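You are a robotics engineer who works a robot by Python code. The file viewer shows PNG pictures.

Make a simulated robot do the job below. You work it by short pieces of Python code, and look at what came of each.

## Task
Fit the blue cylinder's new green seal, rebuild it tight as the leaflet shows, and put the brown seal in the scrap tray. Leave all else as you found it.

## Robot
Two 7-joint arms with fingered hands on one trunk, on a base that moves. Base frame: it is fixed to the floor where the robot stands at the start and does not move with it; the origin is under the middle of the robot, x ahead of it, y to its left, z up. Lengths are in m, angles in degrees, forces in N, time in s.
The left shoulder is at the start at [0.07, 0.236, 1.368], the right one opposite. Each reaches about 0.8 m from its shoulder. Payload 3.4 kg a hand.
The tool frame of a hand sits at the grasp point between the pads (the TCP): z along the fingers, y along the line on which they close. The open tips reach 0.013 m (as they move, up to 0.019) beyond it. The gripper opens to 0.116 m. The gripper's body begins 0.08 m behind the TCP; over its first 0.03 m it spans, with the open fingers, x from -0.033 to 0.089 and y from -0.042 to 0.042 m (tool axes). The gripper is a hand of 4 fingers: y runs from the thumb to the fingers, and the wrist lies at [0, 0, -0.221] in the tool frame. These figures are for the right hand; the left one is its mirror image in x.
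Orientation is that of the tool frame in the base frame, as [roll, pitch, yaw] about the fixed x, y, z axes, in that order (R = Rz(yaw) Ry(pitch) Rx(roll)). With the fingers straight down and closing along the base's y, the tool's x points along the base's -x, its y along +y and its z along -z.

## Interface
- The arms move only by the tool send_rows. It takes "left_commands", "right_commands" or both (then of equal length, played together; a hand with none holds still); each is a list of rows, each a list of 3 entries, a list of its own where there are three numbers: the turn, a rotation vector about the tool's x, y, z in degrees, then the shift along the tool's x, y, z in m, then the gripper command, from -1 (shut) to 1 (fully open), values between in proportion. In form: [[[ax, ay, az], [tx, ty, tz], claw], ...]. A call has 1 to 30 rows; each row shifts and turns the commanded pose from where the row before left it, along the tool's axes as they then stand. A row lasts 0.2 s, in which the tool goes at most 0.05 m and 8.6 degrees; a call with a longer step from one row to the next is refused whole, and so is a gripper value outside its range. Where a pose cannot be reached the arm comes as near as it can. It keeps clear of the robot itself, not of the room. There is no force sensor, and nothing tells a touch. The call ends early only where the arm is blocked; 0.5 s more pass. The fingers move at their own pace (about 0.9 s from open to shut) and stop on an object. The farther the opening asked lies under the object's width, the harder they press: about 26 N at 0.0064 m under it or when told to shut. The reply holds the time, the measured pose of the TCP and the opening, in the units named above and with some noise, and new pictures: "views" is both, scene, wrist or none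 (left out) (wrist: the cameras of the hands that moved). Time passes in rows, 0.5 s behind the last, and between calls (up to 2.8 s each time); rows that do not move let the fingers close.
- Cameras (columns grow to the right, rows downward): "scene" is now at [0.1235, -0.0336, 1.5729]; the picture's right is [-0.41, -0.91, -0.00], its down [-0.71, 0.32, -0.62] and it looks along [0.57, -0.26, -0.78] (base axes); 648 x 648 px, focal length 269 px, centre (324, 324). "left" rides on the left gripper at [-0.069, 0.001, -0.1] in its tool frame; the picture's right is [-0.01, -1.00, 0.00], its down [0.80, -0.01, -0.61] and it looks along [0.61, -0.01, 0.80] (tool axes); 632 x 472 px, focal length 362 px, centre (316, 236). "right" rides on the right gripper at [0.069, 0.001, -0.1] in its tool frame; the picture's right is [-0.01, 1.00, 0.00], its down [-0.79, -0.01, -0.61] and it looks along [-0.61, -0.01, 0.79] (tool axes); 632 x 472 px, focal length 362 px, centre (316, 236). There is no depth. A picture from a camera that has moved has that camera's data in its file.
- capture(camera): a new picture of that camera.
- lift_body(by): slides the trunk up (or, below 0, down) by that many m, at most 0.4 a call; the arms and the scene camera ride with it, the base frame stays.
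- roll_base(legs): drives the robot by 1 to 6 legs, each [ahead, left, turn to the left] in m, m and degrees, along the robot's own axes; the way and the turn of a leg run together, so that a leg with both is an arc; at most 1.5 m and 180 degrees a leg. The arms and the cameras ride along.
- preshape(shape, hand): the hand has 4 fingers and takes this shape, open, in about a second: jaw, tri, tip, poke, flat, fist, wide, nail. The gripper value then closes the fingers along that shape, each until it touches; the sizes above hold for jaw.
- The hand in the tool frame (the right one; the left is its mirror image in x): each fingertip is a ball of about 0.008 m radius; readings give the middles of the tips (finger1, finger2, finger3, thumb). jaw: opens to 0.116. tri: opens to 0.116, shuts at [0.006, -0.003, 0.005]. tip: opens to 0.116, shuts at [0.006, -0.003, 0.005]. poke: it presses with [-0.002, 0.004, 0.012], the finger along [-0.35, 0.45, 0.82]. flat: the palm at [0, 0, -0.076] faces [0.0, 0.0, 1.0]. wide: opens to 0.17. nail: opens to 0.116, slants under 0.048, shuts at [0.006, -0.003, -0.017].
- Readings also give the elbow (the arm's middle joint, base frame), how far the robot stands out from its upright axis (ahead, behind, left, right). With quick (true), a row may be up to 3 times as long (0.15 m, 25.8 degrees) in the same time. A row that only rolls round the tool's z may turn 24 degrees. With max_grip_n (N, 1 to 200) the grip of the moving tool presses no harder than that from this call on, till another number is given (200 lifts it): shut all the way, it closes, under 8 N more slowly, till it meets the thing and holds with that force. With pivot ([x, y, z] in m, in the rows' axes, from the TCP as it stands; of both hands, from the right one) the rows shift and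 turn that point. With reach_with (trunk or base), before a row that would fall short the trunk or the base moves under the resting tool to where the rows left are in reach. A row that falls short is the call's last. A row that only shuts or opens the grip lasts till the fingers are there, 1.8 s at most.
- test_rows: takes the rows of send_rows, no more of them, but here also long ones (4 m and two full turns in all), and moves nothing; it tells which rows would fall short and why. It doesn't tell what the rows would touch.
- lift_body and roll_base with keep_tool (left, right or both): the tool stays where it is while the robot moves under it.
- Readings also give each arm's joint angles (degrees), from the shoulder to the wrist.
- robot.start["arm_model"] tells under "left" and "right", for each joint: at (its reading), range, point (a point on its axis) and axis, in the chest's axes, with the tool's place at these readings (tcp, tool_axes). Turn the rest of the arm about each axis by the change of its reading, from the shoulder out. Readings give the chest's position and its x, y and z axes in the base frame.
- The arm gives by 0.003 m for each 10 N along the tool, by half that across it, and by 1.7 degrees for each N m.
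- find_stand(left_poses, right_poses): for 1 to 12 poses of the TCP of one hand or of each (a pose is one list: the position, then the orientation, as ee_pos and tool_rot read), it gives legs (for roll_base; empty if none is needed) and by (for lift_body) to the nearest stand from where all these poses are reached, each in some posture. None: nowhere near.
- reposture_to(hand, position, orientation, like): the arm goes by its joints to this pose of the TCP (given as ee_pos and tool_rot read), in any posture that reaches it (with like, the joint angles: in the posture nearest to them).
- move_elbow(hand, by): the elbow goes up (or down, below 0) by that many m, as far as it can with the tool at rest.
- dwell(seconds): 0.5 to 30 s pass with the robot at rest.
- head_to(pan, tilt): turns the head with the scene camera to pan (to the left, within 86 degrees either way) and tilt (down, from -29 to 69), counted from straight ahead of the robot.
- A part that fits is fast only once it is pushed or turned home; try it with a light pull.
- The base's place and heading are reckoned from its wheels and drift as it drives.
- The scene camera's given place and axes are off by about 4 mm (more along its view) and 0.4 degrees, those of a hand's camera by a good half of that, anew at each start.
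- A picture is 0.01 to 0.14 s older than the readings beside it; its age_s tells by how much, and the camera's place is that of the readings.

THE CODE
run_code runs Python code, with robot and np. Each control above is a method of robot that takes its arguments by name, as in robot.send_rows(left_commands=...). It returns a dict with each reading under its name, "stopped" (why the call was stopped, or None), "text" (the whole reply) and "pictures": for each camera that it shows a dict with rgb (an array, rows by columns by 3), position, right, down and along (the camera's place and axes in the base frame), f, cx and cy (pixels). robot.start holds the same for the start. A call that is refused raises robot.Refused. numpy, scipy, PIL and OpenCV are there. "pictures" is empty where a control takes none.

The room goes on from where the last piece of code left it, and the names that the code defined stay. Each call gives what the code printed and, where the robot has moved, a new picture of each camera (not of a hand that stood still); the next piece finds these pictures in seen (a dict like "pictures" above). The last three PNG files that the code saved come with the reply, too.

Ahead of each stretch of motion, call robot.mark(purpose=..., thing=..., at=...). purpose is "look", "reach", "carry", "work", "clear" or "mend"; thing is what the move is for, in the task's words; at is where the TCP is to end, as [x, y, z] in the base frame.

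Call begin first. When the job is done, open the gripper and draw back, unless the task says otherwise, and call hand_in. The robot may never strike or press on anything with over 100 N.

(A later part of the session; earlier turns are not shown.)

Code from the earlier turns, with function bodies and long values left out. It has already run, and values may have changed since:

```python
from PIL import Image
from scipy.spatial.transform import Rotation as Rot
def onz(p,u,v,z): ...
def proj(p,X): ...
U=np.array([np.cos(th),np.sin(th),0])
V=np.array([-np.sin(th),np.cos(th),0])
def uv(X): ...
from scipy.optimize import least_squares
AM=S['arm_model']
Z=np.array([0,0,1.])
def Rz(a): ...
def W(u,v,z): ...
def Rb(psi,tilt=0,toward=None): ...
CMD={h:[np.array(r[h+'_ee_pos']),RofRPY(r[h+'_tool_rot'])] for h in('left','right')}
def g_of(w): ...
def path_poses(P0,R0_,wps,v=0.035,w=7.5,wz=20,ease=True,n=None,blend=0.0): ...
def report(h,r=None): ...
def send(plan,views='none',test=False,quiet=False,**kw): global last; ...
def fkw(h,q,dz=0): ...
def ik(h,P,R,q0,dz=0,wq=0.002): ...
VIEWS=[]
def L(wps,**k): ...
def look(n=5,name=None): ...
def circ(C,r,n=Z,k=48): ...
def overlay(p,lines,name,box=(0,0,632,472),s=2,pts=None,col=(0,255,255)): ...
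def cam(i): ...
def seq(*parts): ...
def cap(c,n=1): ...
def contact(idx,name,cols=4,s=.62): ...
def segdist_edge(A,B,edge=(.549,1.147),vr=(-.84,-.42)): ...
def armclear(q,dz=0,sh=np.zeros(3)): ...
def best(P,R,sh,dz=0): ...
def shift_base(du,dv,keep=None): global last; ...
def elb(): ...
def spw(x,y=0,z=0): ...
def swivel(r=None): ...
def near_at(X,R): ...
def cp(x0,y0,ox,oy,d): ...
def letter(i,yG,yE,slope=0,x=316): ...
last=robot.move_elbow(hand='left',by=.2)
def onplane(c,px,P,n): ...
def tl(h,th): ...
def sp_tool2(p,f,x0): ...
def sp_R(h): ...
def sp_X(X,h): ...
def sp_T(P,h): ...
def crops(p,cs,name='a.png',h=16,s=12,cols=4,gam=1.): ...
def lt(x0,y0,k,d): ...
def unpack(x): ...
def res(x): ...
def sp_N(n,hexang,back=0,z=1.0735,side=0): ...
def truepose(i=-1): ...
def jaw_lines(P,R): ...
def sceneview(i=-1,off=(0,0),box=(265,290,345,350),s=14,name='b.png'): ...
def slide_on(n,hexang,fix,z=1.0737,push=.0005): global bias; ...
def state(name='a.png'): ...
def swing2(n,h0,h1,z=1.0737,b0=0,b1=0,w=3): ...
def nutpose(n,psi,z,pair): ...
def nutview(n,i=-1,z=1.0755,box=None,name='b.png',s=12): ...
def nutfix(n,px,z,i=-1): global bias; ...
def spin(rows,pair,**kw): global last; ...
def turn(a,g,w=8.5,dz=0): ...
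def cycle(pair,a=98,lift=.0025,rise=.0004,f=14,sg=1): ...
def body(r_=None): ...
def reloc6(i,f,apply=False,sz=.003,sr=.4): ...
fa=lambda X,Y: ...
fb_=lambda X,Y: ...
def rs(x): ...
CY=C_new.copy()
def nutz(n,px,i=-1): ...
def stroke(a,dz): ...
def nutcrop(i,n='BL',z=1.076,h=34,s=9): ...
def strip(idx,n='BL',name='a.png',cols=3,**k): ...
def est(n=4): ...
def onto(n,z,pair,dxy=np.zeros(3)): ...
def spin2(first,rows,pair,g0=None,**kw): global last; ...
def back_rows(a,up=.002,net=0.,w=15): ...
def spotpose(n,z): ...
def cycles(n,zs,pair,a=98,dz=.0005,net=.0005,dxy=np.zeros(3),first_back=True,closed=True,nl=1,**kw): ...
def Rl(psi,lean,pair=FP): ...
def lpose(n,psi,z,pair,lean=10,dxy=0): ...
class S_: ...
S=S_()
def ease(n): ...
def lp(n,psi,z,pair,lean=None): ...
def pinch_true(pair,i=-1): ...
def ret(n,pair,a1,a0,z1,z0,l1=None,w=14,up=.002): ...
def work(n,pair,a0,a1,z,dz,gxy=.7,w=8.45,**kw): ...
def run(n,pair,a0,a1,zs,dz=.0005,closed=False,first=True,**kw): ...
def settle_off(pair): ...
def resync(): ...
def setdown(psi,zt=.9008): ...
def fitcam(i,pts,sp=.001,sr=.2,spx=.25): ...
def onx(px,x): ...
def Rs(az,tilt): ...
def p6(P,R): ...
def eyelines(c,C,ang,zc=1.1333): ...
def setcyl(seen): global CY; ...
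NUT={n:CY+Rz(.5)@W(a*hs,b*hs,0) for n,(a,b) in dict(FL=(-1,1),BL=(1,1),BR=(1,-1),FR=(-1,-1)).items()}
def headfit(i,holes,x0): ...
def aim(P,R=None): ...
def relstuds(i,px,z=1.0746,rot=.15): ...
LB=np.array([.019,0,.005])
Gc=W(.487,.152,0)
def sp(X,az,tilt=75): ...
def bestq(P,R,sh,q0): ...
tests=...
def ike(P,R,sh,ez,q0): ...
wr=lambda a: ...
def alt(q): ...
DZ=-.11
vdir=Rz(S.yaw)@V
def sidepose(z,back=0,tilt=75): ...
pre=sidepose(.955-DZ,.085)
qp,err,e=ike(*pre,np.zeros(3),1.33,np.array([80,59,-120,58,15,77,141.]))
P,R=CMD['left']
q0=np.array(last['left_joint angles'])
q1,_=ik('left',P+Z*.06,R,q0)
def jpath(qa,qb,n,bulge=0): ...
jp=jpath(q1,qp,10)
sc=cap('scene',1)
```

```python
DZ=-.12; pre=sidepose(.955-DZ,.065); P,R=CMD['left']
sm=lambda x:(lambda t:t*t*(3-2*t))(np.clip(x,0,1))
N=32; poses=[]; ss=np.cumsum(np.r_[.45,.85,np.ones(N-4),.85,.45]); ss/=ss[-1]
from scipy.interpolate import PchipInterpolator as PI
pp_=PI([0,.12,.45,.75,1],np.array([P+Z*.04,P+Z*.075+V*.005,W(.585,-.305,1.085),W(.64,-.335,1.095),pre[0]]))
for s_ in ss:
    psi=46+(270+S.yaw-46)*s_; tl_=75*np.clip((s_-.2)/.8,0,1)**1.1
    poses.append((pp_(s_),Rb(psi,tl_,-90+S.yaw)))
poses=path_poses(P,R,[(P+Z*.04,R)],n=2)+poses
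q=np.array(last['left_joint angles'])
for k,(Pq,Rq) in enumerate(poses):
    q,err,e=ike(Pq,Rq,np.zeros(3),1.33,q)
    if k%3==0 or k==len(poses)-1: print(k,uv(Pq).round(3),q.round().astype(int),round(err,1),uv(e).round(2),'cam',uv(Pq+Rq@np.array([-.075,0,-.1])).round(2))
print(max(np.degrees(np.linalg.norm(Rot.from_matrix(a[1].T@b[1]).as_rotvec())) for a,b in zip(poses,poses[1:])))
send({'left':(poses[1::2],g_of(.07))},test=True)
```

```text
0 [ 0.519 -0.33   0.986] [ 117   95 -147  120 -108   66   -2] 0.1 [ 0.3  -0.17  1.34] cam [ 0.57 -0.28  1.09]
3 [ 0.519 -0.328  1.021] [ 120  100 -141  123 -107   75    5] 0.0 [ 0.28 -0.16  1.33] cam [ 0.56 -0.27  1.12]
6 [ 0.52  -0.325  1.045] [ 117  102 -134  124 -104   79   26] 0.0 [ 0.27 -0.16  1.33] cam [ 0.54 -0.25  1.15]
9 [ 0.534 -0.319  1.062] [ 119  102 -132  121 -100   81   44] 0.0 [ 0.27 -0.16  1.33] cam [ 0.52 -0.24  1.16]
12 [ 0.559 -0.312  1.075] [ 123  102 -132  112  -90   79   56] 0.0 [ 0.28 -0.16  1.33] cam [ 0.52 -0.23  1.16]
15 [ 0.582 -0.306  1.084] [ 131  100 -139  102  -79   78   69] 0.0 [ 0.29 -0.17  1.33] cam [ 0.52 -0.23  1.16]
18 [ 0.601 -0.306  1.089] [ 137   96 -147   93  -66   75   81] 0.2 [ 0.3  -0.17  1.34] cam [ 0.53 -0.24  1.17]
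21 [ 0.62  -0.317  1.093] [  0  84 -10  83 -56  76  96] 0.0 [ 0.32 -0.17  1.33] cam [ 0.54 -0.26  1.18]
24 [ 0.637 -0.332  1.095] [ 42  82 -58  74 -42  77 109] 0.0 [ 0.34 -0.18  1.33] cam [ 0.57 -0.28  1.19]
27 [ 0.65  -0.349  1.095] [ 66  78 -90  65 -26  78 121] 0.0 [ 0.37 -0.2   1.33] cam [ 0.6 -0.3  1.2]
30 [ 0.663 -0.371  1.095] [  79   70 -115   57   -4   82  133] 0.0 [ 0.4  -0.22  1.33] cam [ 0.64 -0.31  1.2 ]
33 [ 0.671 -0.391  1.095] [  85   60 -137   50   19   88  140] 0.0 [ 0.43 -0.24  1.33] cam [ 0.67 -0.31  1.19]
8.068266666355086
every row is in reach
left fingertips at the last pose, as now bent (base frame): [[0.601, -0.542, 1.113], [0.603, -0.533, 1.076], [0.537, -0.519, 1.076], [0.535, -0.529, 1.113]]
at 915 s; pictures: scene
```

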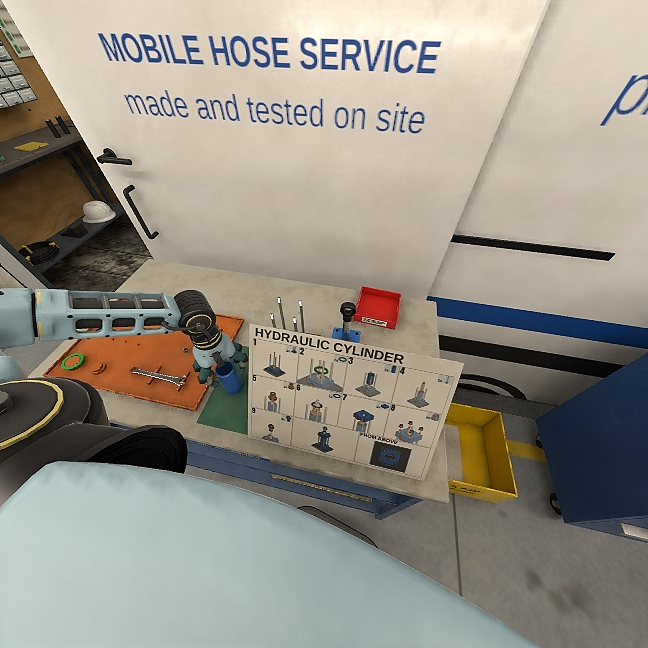

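```python
ss=np.cumsum(np.r_[.6,np.ones(28),.6]); ss/=ss[-1]
pp_=PI([0,.05,.16,.45,.75,1],np.array([P,P+Z*.025,P+Z*.07+V*.003,W(.585,-.305,1.085),W(.64,-.335,1.095),pre[0]]))
poses=[(pp_(s_),Rb(46+(270+S.yaw-46)*s_,75*np.clip((s_-.2)/.8,0,1)**1.1,-90+S.yaw)) for s_ in ss]
print(max(np.degrees(np.linalg.norm(Rot.from_matrix(a[1].T@b[1]).as_rotvec())) for a,b in zip(poses,poses[1:])))
robot.mark(purpose='reach',thing='brown seal',at=[float(x) for x in sidepose(.933)[0]])
send(seq((poses,list(np.interp(np.arange(30),[4,14],[g_of(.052),g_of(.074)]))))); elb(); look(1,'a.png')
```

```text
8.459095710105775
left uvz [ 0.6726 -0.3896  1.0947] err mm [1.8 1.7 0.1] rot err [-0.1  -0.    0.32] w 0.0726 q [64.1, 65.3, -97.3, 49.5, -2.6, 86.9, 149.3] chest z 1.365 
elbow [ 0.406 -0.233  1.3  ] wrist [ 0.669 -0.176  1.152] forearm-leaflet 0.23
view 234
at 921 s; pictures: scene, left, a.png
```

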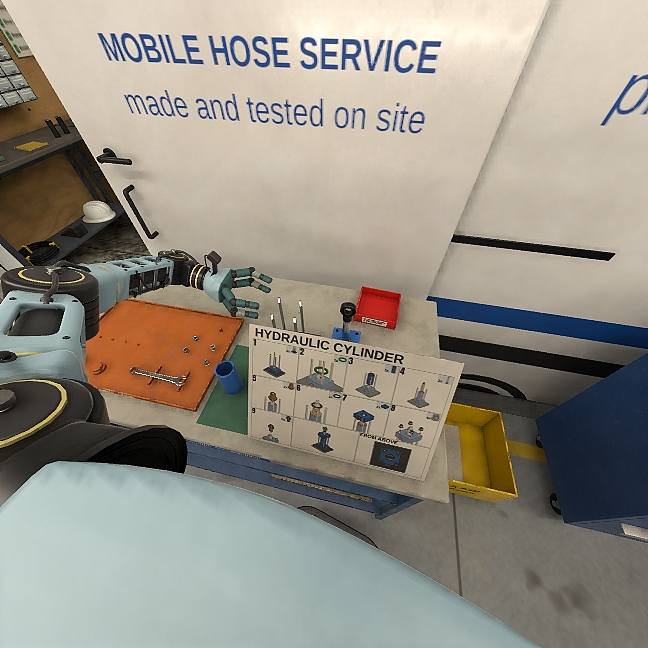

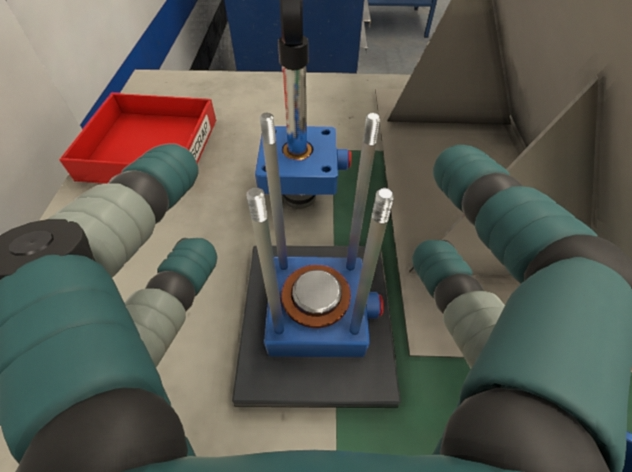

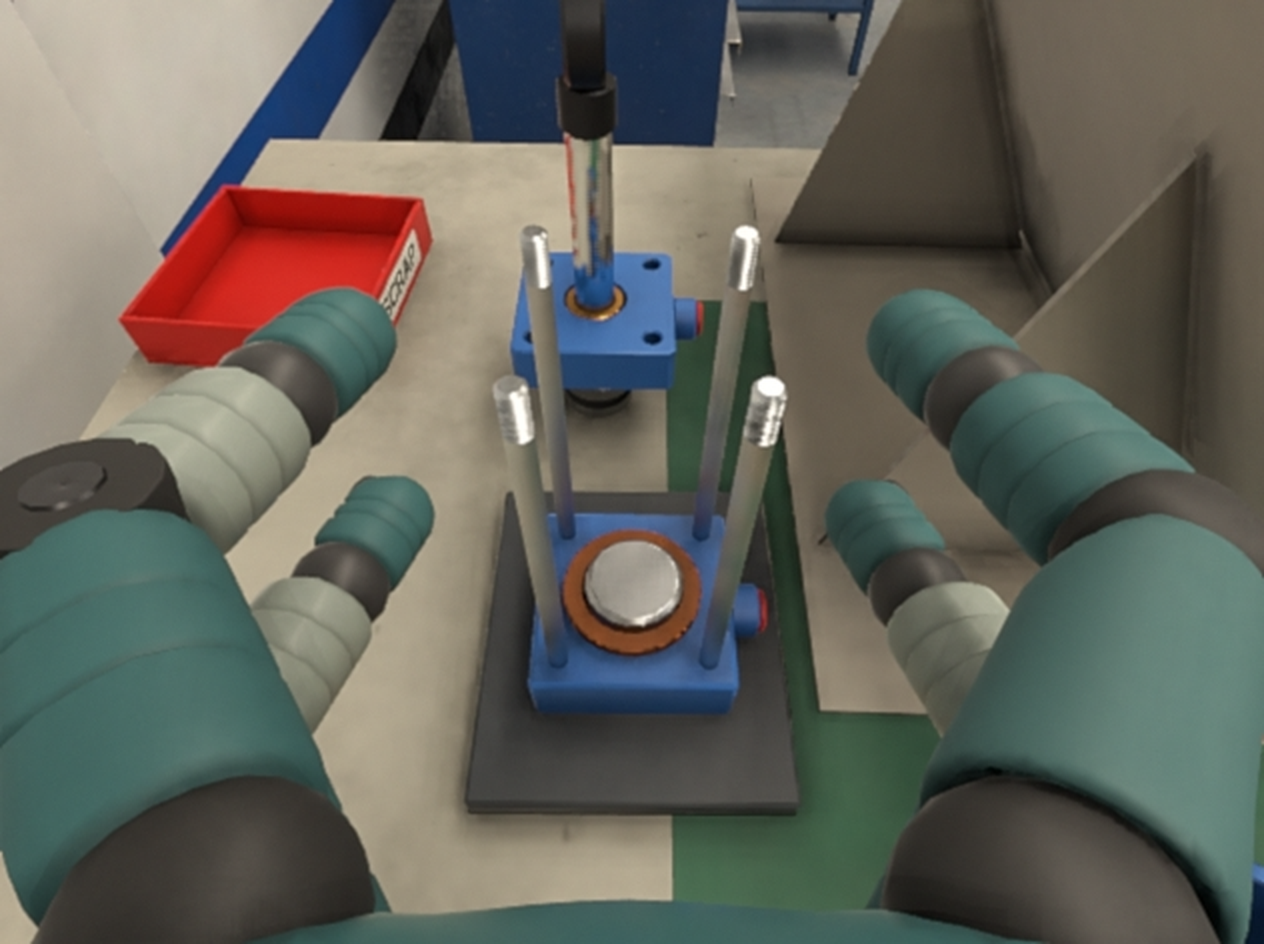

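```python
def lift(by,**k):
    global last
    last=robot.lift_body(by=by,**k); print(last['stopped'],last['chest position'])
    if not k:
        for h in CMD: CMD[h][0]=CMD[h][0]+Z*by
lift(DZ); report('left'); p=look(3,'a.png'); elb()
p['load']=20; c=cam(235)
ls=[proj(c,circ(CY+Z*z,r)) for z,r in((.925,.0275),(.930,.0275),(.930,.02),(.936,.019))]+[proj(c,circ(NUT[n]+Z*.925,.004)) for n in NUT]
overlay(p,ls,'b.png',(206,90,426,290),6)
```

```text
None [-0.0285, -0.6618, 1.2442]
left uvz [ 0.6728 -0.3903  0.9755] err mm [1.9 0.9 0.9] rot err [-0.12 -0.08  0.21] w 0.0726 q [64.9, 65.5, -98.3, 49.8, -2.3, 86.8, 149.2] chest z 1.2442 
view 235
elbow [ 0.404 -0.232  1.182] wrist [ 0.669 -0.177  1.032] forearm-leaflet 0.21
at 923 s; pictures: scene, right, left, a.png, b.png
```

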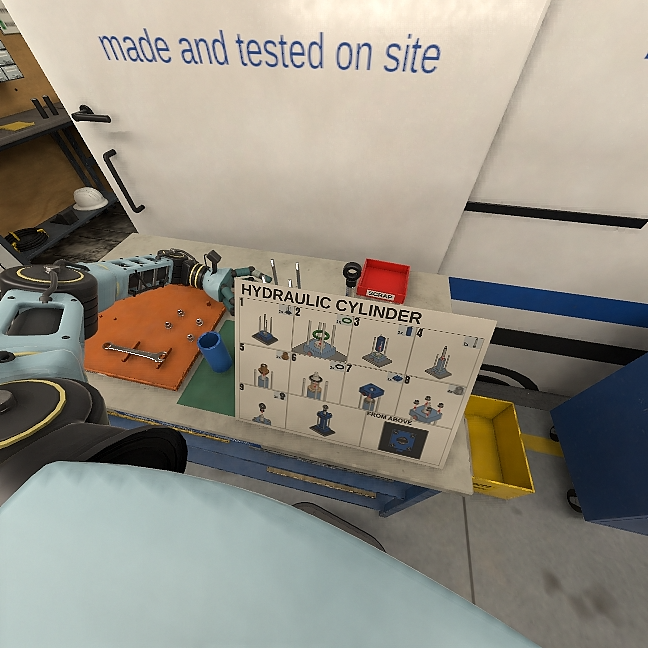

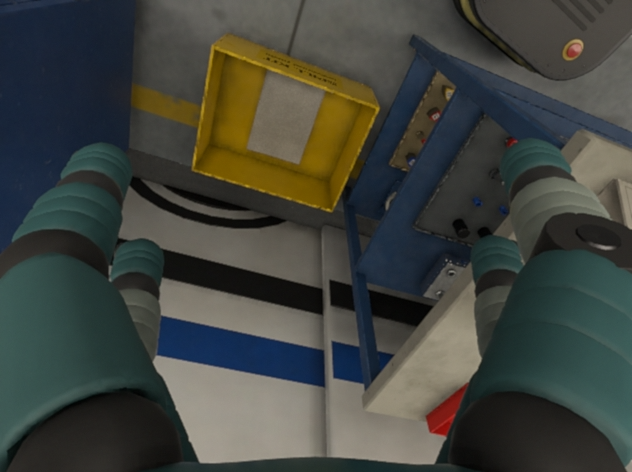

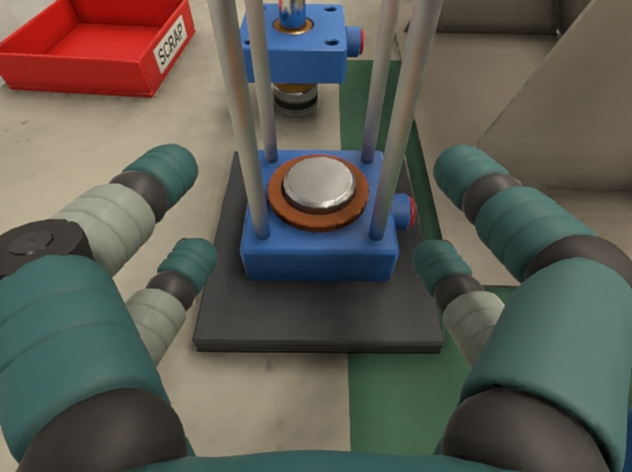

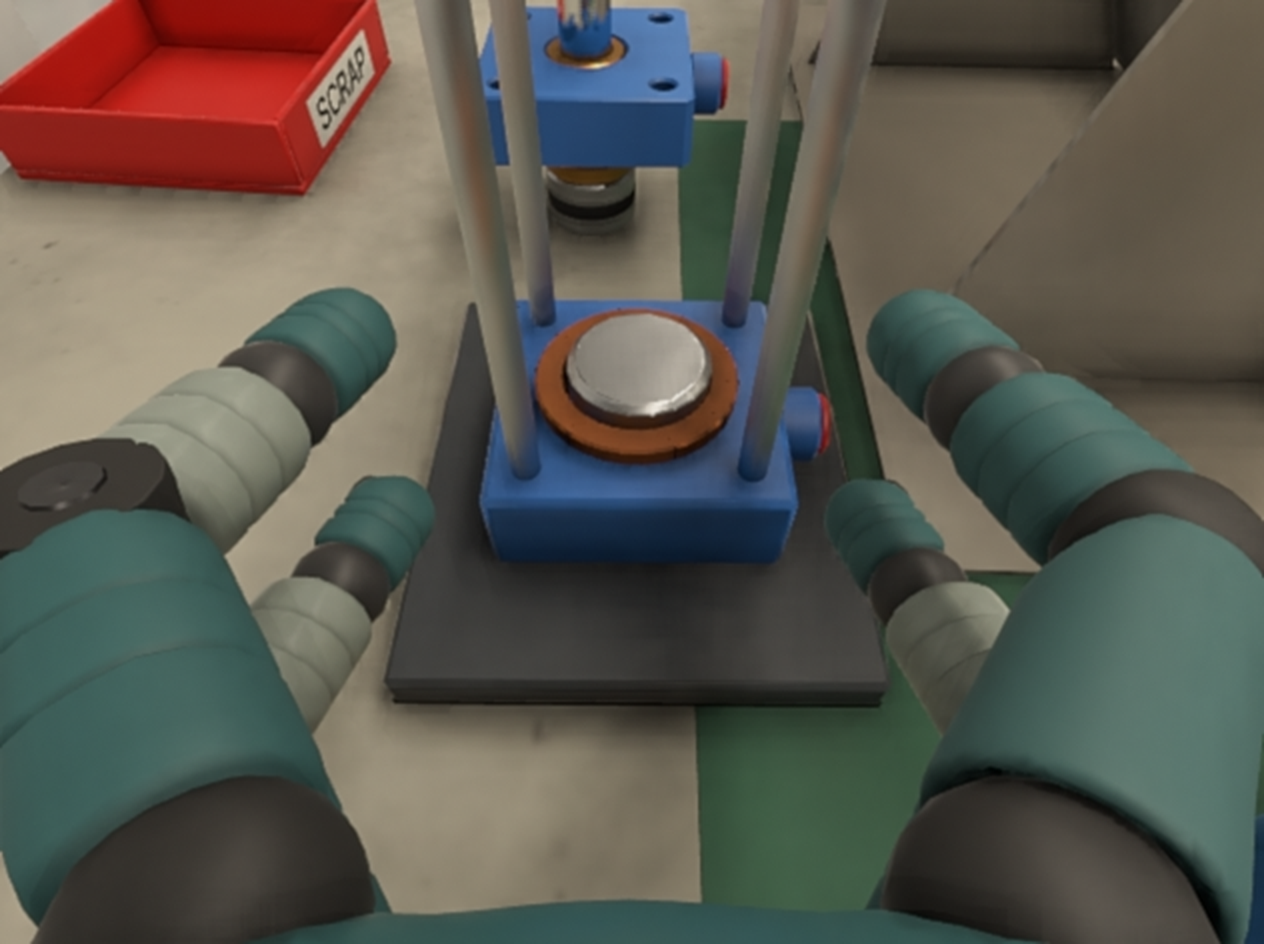

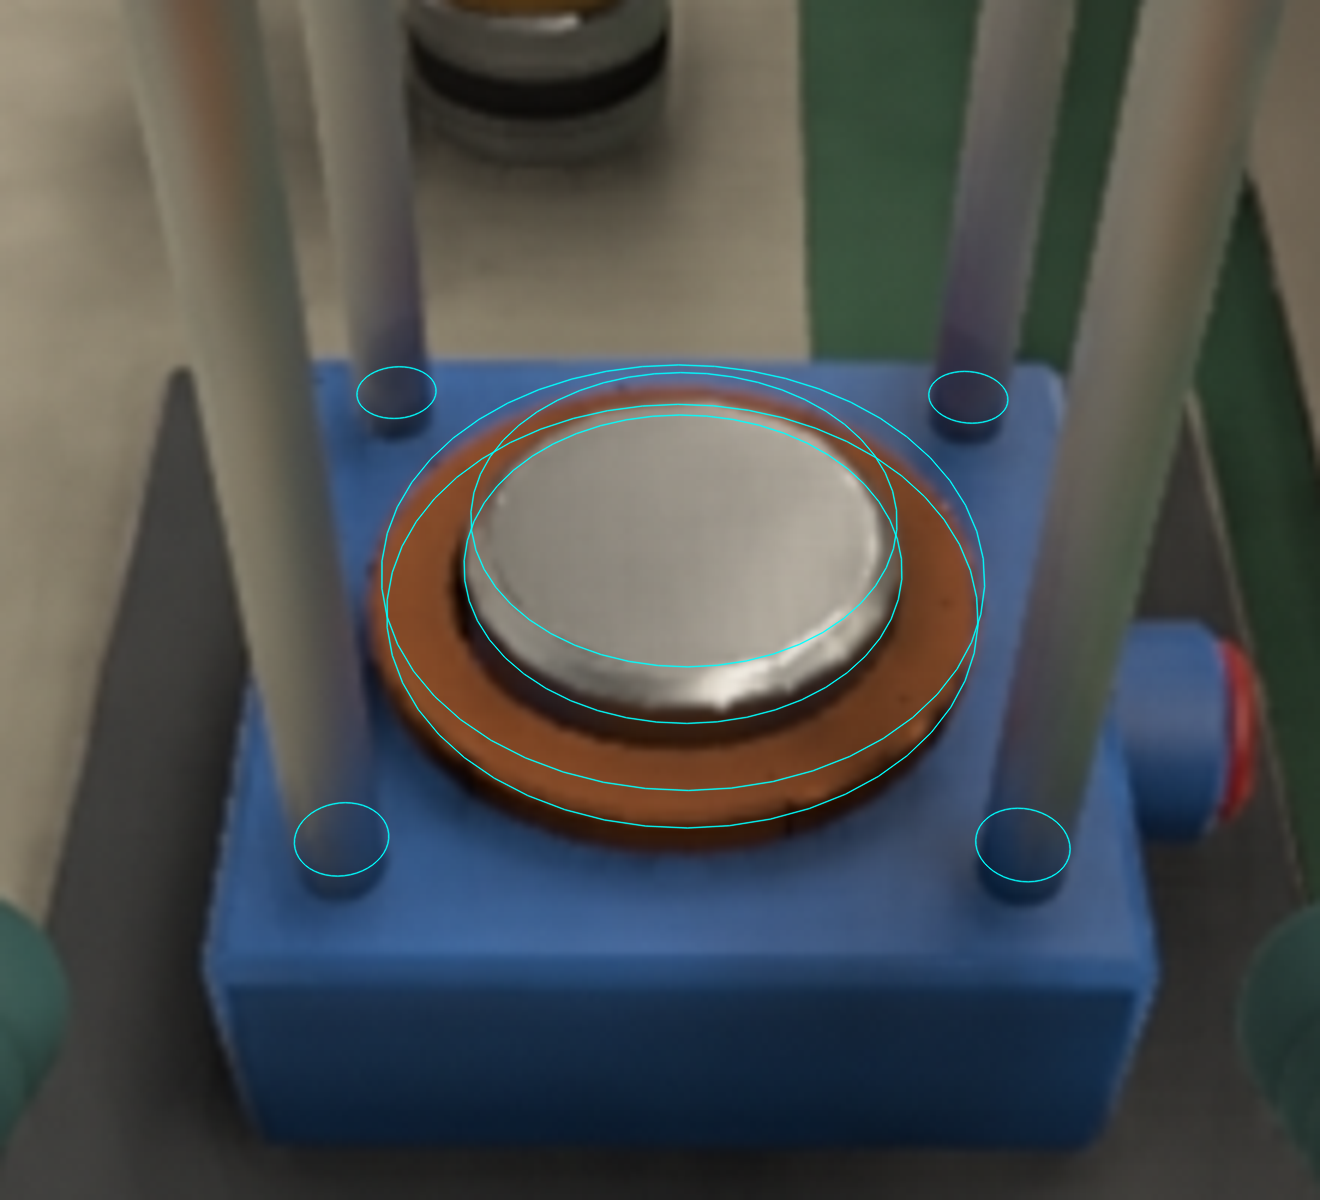

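```python
feet={n:(206+X/6,90+Y/6) for n,(X,Y) in dict(BL=(340,862),FL=(1020,866),BR=(392,411),FR=(964,415)).items()}
for zb in(.925,.9235,.922): fitcam(235,[(NUT[n]+Z*zb,q) for n,q in feet.items()],sp=.003,sr=.15)
ZB=.9228; c=fitcam(235,[(NUT[n]+Z*ZB,q) for n,q in feet.items()],sp=.003,sr=.15)
ls=[proj(c,circ(CY+Z*(ZB+z),r)) for z,r in((0,.028),(.005,.028),(.005,.0203),(.010,.017))]
overlay(p,ls,'b.png',(246,130,396,250),8)
P,R=CMD['left']; Rn=sidepose(0)[1]@c['R'].T@R   # cancel the small turn error
tgt=sidepose(ZB+.0078+.003); Pn=P+(tgt[0]-c['P'])
send(seq((path_poses(P,R,[(Pn+vdir*.04+Z*.006,Rn),(Pn,Rn)],v=.014,blend=.6),g_of(.074)),([(Pn,Rn)],g_of(.064)))); p=look(3,'a.png'); print(last['left_fingertips'])
```

```text
235 shift [-0.3 -1.8  1.1] [ 0.03  0.   -0.13] res [-0.6 -0.2 -0.1 -0.1  0.6  0.3  0.3  0. ]
235 shift [-0.3 -1.8 -0.4] [ 0.04  0.   -0.13] res [-0.6 -0.2 -0.1 -0.1  0.6  0.3  0.3  0. ]
235 shift [-0.3 -1.8 -1.9] [ 0.04 -0.   -0.13] res [-0.6 -0.2 -0.2 -0.1  0.7  0.3  0.3  0. ]
235 shift [-0.3 -1.8 -1.1] [ 0.04 -0.   -0.13] res [-0.6 -0.2 -0.2 -0.1  0.6  0.3  0.3  0. ]
left uvz [ 0.6717 -0.4551  0.9529] err mm [2.3 1.7 0.1] rot err [-0.24 -0.25  0.34] w 0.0625 q [63.1, 63.8, -97.5, 59.9, -2.1, 74.8, 148.6] chest z 1.2443 
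view 236
[[-0.019, 0.0393, 0.0042], [0.0184, 0.0388, 0.0043], [0.0189, -0.0393, 0.0039], [-0.0194, -0.04, 0.0041]]
at 926 s; pictures: scene, left, b.png, a.png
```

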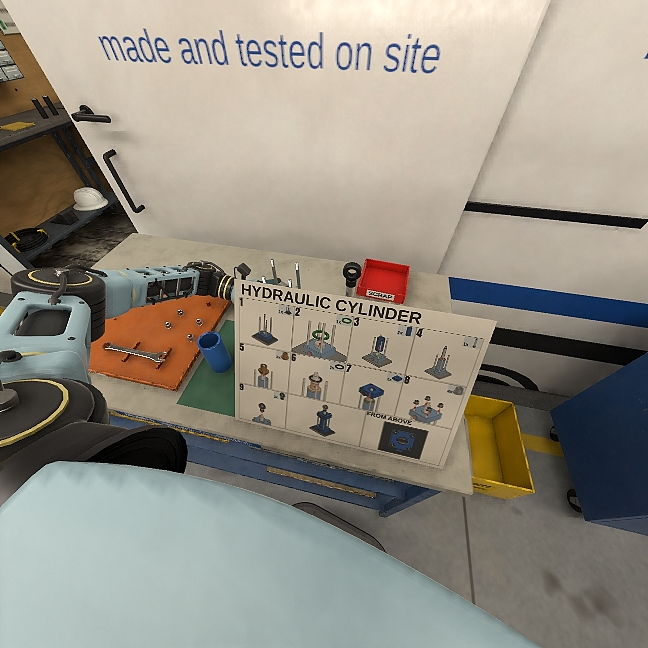

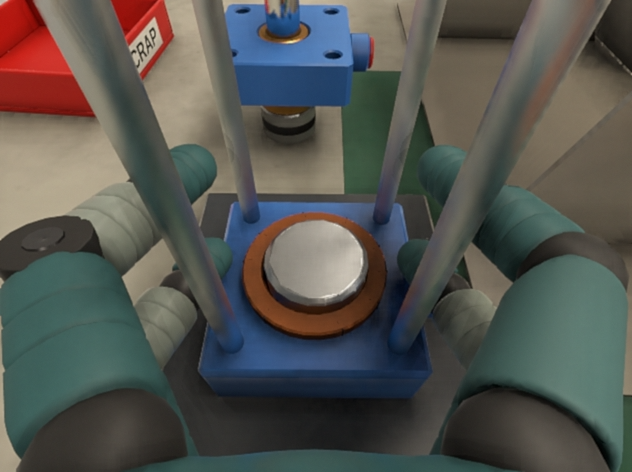

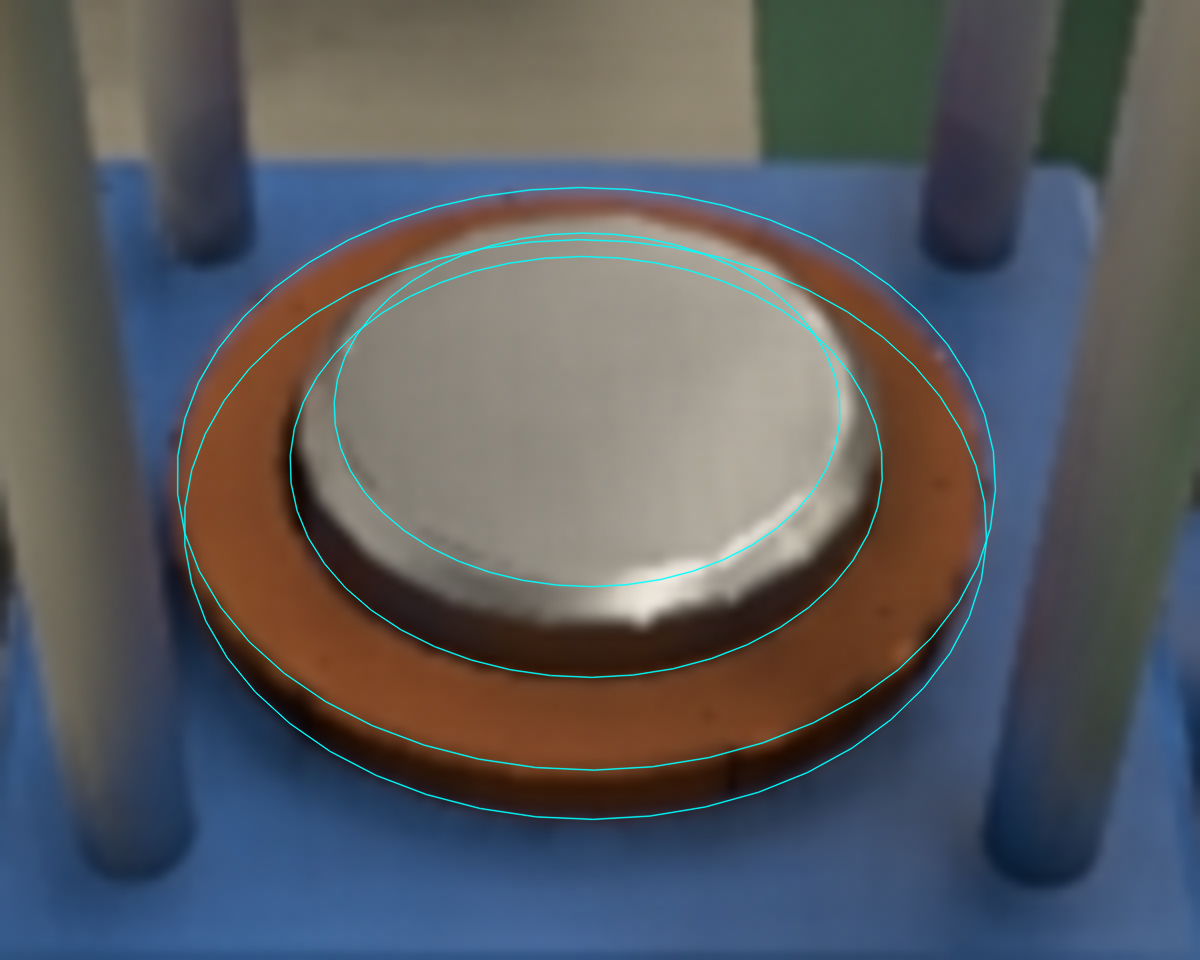

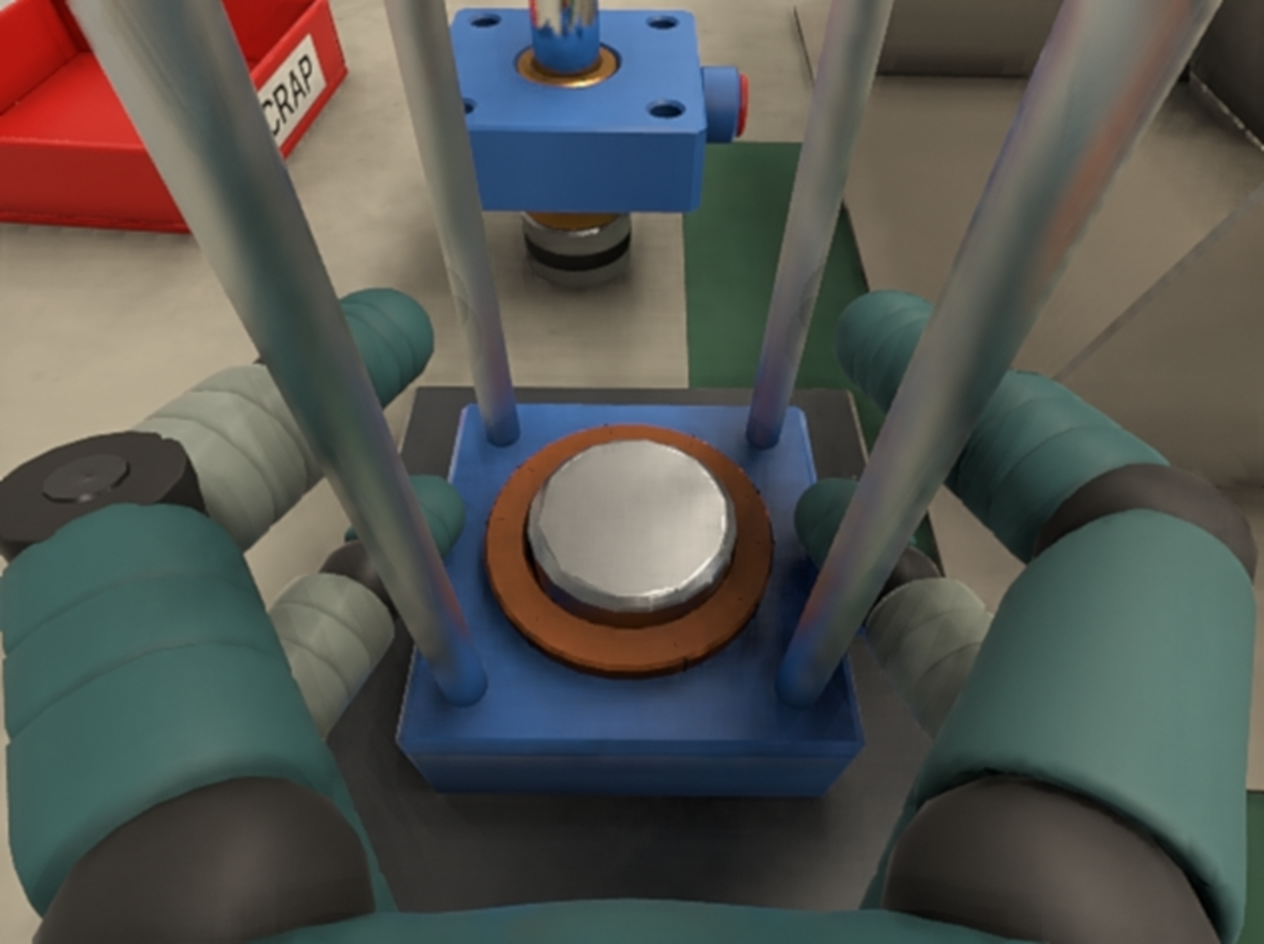

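```python
bk=crops(p,[(251,218),(382,219),(231,343),(400,344)],'a.png',h=16,s=12)
VIEWS[236]['load']=20; c=cam(236); print([proj(c,NUT[n]+Z*ZB).round(1) for n in('BR','FR','BL','FL')])
```

```text
[array([250.9, 215. ]), array([379.1, 216.3]), array([231.6, 338.7]), array([395.2, 340.4])]
at 926 s; pictures: a.png
```

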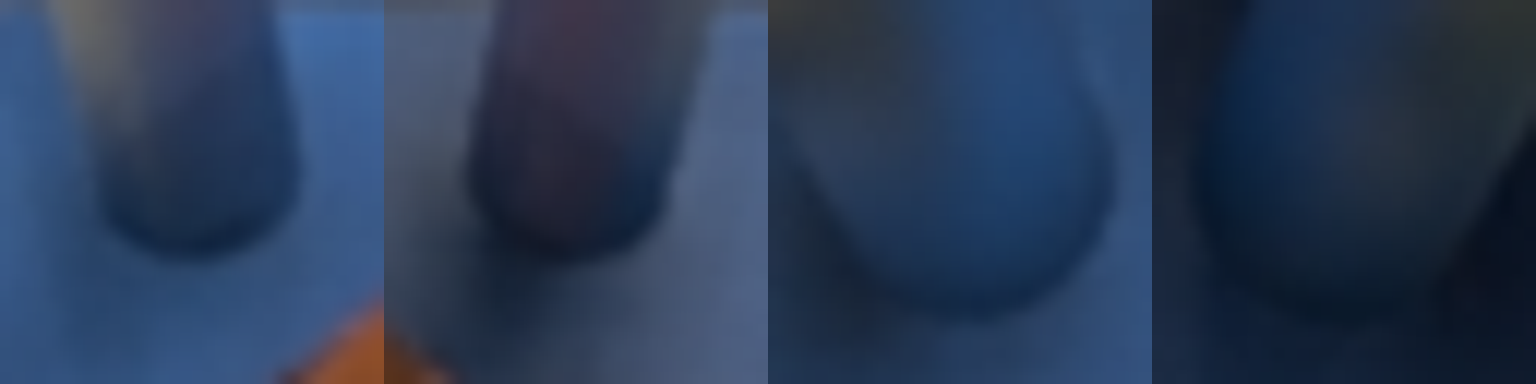

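```python
feet=dict(BR=bk(0,200,182),FR=bk(1,567,183),BL=bk(2,975,187),FL=bk(3,1332,190))
c=fitcam(236,[(NUT[n]+Z*ZB,q) for n,q in feet.items()],sp=.003,sr=.15)
LB=np.array([.019,0,.0043]); ball=c['P']+c['R']@LB; print('ball rel',(uv(ball-CY-Z*ZB)*1000).round(1),'roll',np.degrees(c['R'][2,1]).round(2))
P,R=CMD['left']; Pn=P+(CY+Z*(ZB+.0062)-vdir*.0005-ball)
robot.mark(purpose='work',thing='brown seal',at=[float(x) for x in Pn])
gsl=g_of(.047)
send(seq((path_poses(P,R,[(Pn,R)],n=2),g_of(.062)),([(Pn,R)],gsl)),max_grip_n=11); look(2); body(); print(last['left_fingertips'])
L([(Pn+Z*.006,R)],n=3); look(2); print(last['left_fingertips'])
Image.fromarray(np.hstack([overlay(VIEWS[i],[],None,(166,130,466,400),3) for i in(237,238)])).save('a.png')
```

```text
236 shift [ 0.8 -1.7 -1.1] [-0.25  0.03 -0.1 ] res [-0.  -0.9  0.2 -0.9  1.1  0.5 -1.2  0.9]
ball rel [ 0.8 -0.2  9.9] roll 0.13
left uvz [ 0.6707 -0.4555  0.9504] err mm [2.  1.6 1.3] rot err [-0.23 -0.23  0.35] w 0.0476 q [62.6, 63.5, -97.5, 59.5, -1.9, 75.0, 148.2] chest z 1.2443 
view 237
927.8 err [2.  1.6 1.3] chest [ 0.1168 -0.6511  1.2443] [-0.0331, -0.6636, -24.9] tilt [ 2.3 -0.4]
[[-0.0191, 0.0321, 0.0048], [0.019, 0.0332, 0.0053], [0.0191, -0.034, 0.0052], [-0.0192, -0.0315, 0.0053]]
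left uvz [ 0.6707 -0.4558  0.9548] err mm [ 2.1  1.3 -0.3] rot err [-0.25 -0.3   0.34] w 0.0476 q [63.2, 64.4, -97.4, 60.8, -2.3, 74.5, 148.8] chest z 1.2443 
view 238
[[-0.0191, 0.0321, 0.0048], [0.019, 0.0332, 0.0053], [0.0191, -0.0325, 0.005], [-0.0192, -0.0315, 0.0053]]
at 929 s; pictures: scene, left, a.png
```

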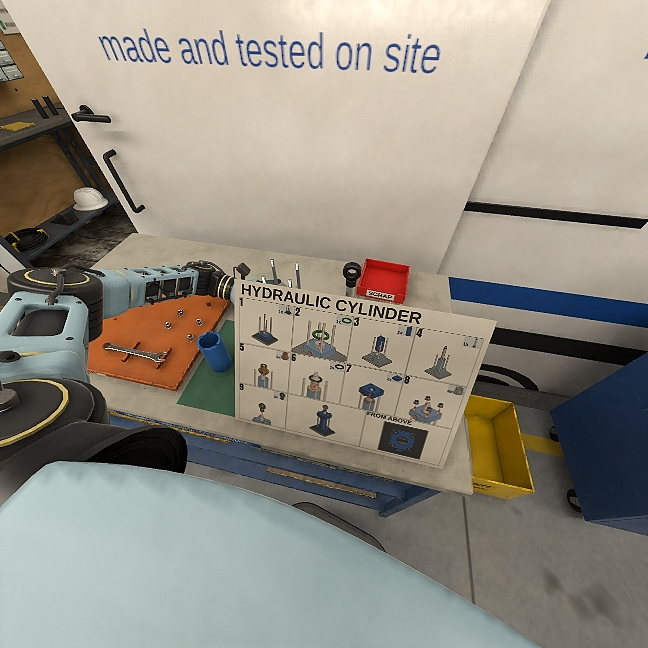

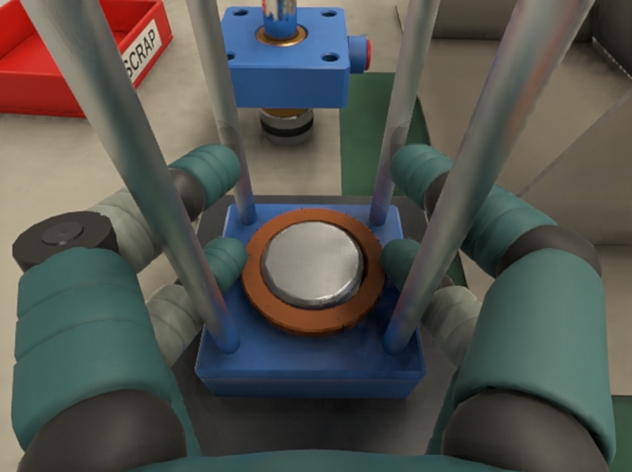

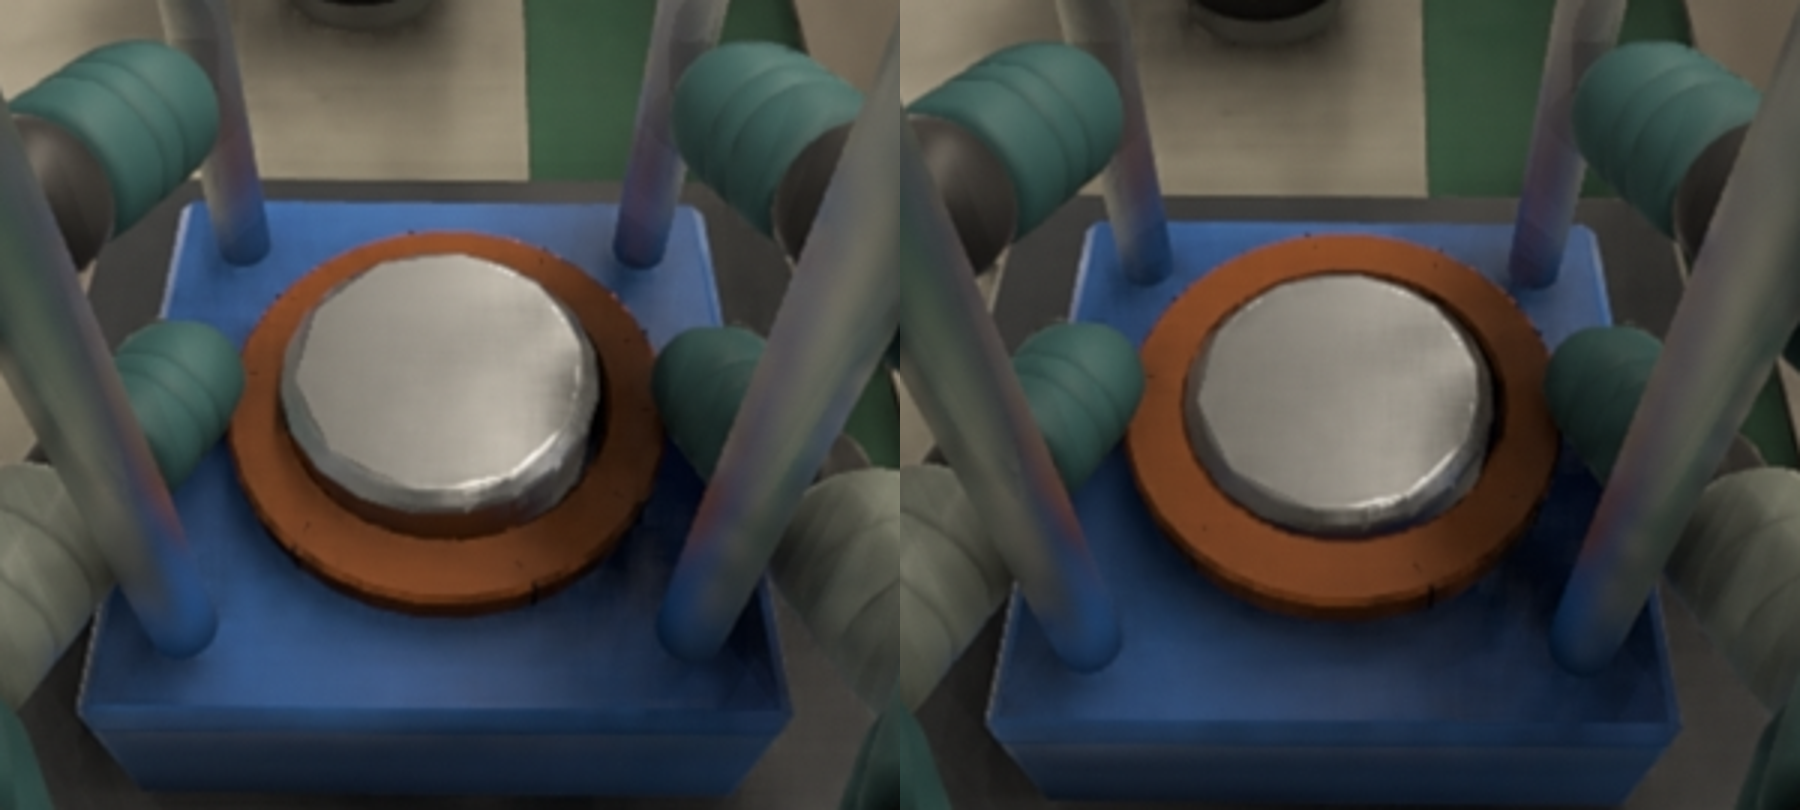

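```python
P,R=CMD['left']; P=P+U*.0007
send({'left':([(P+Z*z,R) for z in(.04,.08,.12,.16)],gsl)},test=True)
robot.mark(purpose='carry',thing='brown seal',at=[float(x) for x in W(.66,-.03,.912)])
L([(P+Z*.008,R),(P+Z*.07,R)],v=.009); look(1,'a.png'); print(last['left_fingertips'])
```

```text
every row is in reach
left fingertips at the last pose, as now bent (base frame): [[0.584, -0.606, 1.133], [0.587, -0.597, 1.096], [0.523, -0.583, 1.096], [0.523, -0.593, 1.133]]
left uvz [ 0.6723 -0.4555  1.0249] err mm [ 3.   1.6 -0.2] rot err [-0.14 -0.3   0.34] w 0.0469 q [70.9, 72.6, -95.3, 72.4, -7.1, 72.1, 158.7] chest z 1.2443 
view 239
[[-0.0191, 0.0321, 0.0048], [0.0185, 0.0324, 0.0052], [0.0189, -0.0322, 0.0051], [-0.0192, -0.0315, 0.0053]]
at 931 s; pictures: scene, left, a.png
```

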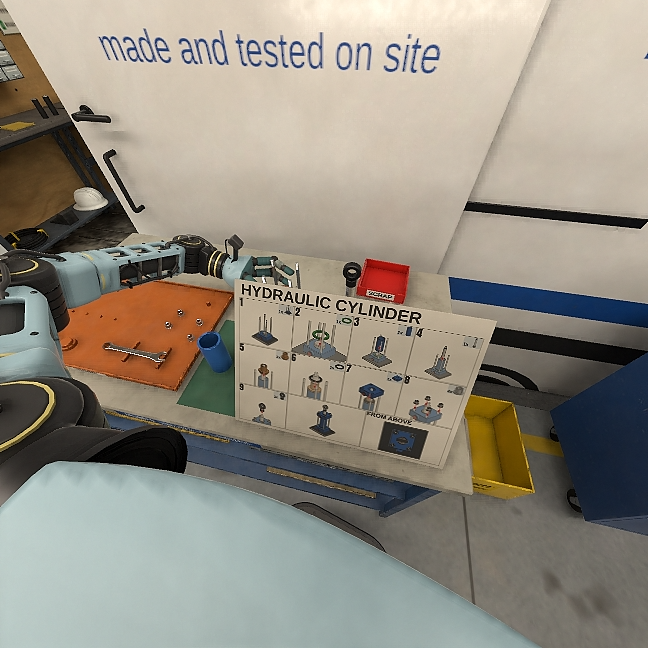

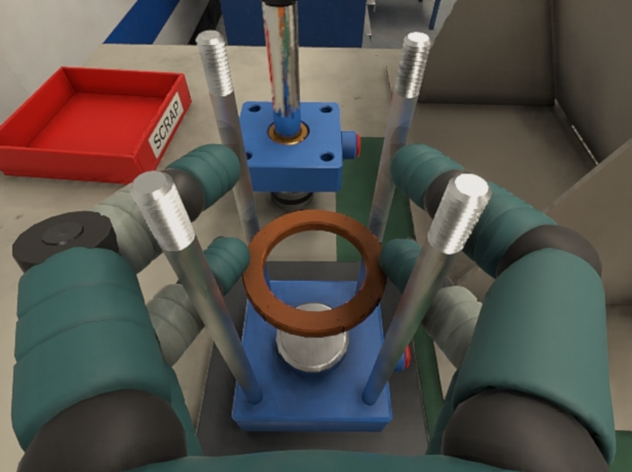

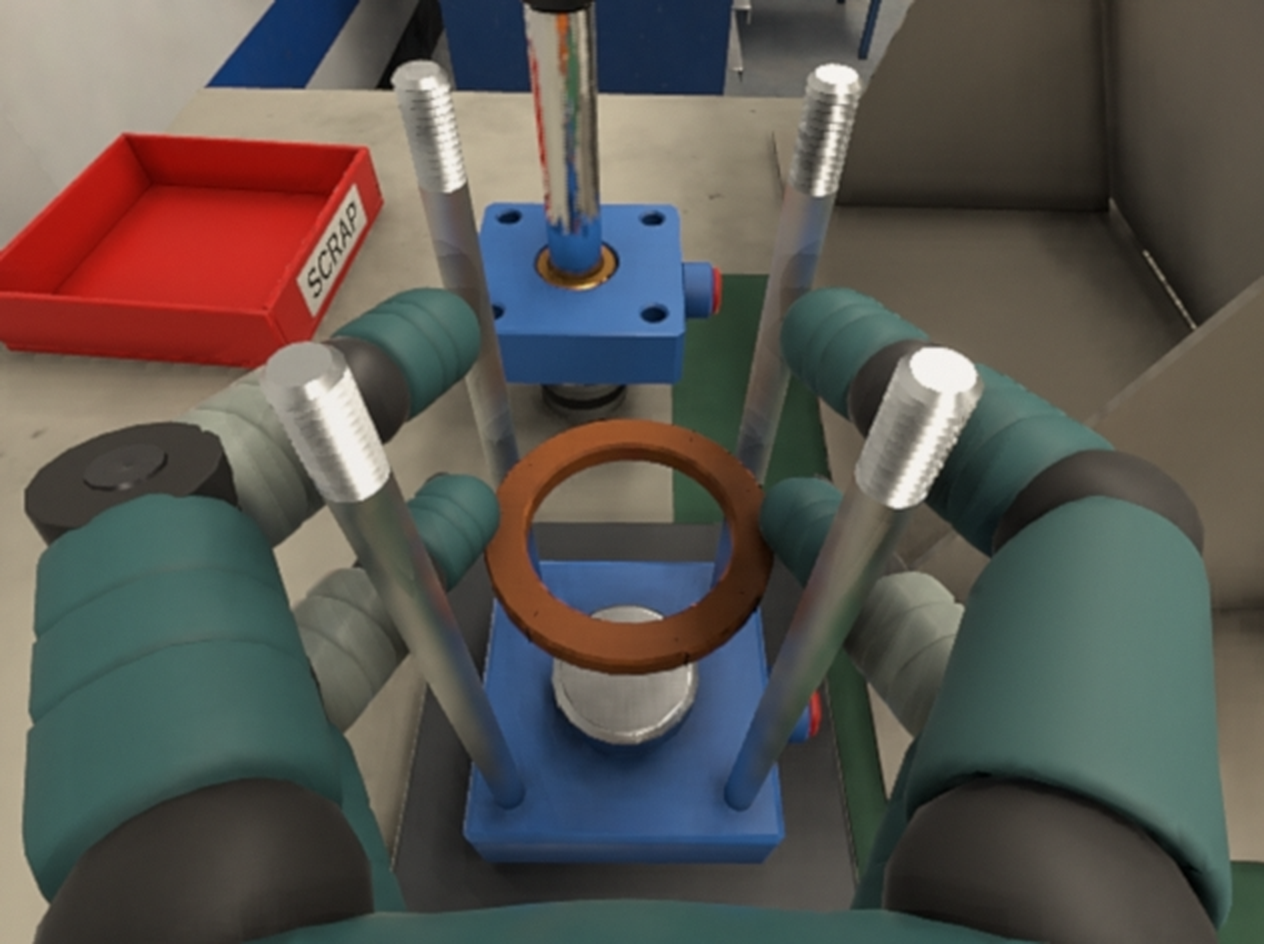

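```python
P,R=CMD['left']; PS=W(.652,0.0,0)
def sp(X,az,tilt=75): R=Rs(az,tilt); return (X-R@LB,R)
P1=P+Z*.088
up=path_poses(P,R,[(P1,R)],v=.012)
wps=[(P1+V*.05+Z*.003,R),sp(W(.69,-.27,1.08),-62),sp(W(.675,-.10,1.0),-25,71),sp(PS+Z*.95,0,68),sp(PS+Z*.912,0,68)]
way=path_poses(P1,R,wps,v=.035,w=7,blend=.9); print(len(up),len(way))
q=np.array(last['left_joint angles'])
for k,(Pq,Rq) in enumerate(up[-1:]+way):
    q,err,e=ike(Pq,Rq,np.zeros(3),1.22,q)
    if k%3==0 or k==len(way): print(k,uv(Pq).round(3),q.round().astype(int),round(err,1),uv(e).round(2))
t=send({'left':(up+way,gsl)},test=True)
if 'every row' in t['text']:
    send(seq((up+way,gsl))); elb(); look(2,'a.png')
```

```text
9 17
0 [ 0.669 -0.457  1.113] [ 71  78 -79  80 -16  73 175] 0.0 [ 0.37 -0.2   1.22]
3 [ 0.674 -0.378  1.112] [ 59  82 -67  72 -15  80 173] 0.0 [ 0.35 -0.18  1.22]
6 [ 0.688 -0.276  1.098] [ 135   94 -147   70  -10   71  171] 0.1 [ 0.31 -0.17  1.22]
9 [ 0.683 -0.182  1.057] [ 105  102 -124   69   -5   59  168] 0.0 [ 0.27 -0.16  1.22]
12 [ 0.674 -0.089  1.014] [  98  104 -126   67    9   46  161] 0.0 [ 0.25 -0.16  1.22]
15 [ 0.657 -0.01   0.969] [  95  104 -134   65   34   32  147] 0.0 [ 0.25 -0.16  1.22]
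17 [ 0.655 -0.     0.931] [  77   92 -138   56   65   42  134] 0.0 [ 0.3  -0.17  1.22]
every row is in reach
left fingertips at the last pose, as now bent (base frame): [[0.658, -0.112, 0.947], [0.644, -0.109, 0.912], [0.63, -0.172, 0.912], [0.644, -0.174, 0.947]]
left uvz [0.6568 0.0025 0.9326] err mm [1.7 2.5 1.4] rot err [-0.29  0.06 -0.11] w 0.0466 q [70.1, 90.1, -133.0, 53.9, 66.1, 44.2, 136.0] chest z 1.245 
elbow [ 0.305 -0.171  1.219] wrist [0.452 0.003 1.015] forearm-leaflet 0.349
view 240
at 937 s; pictures: scene, left, a.png
```

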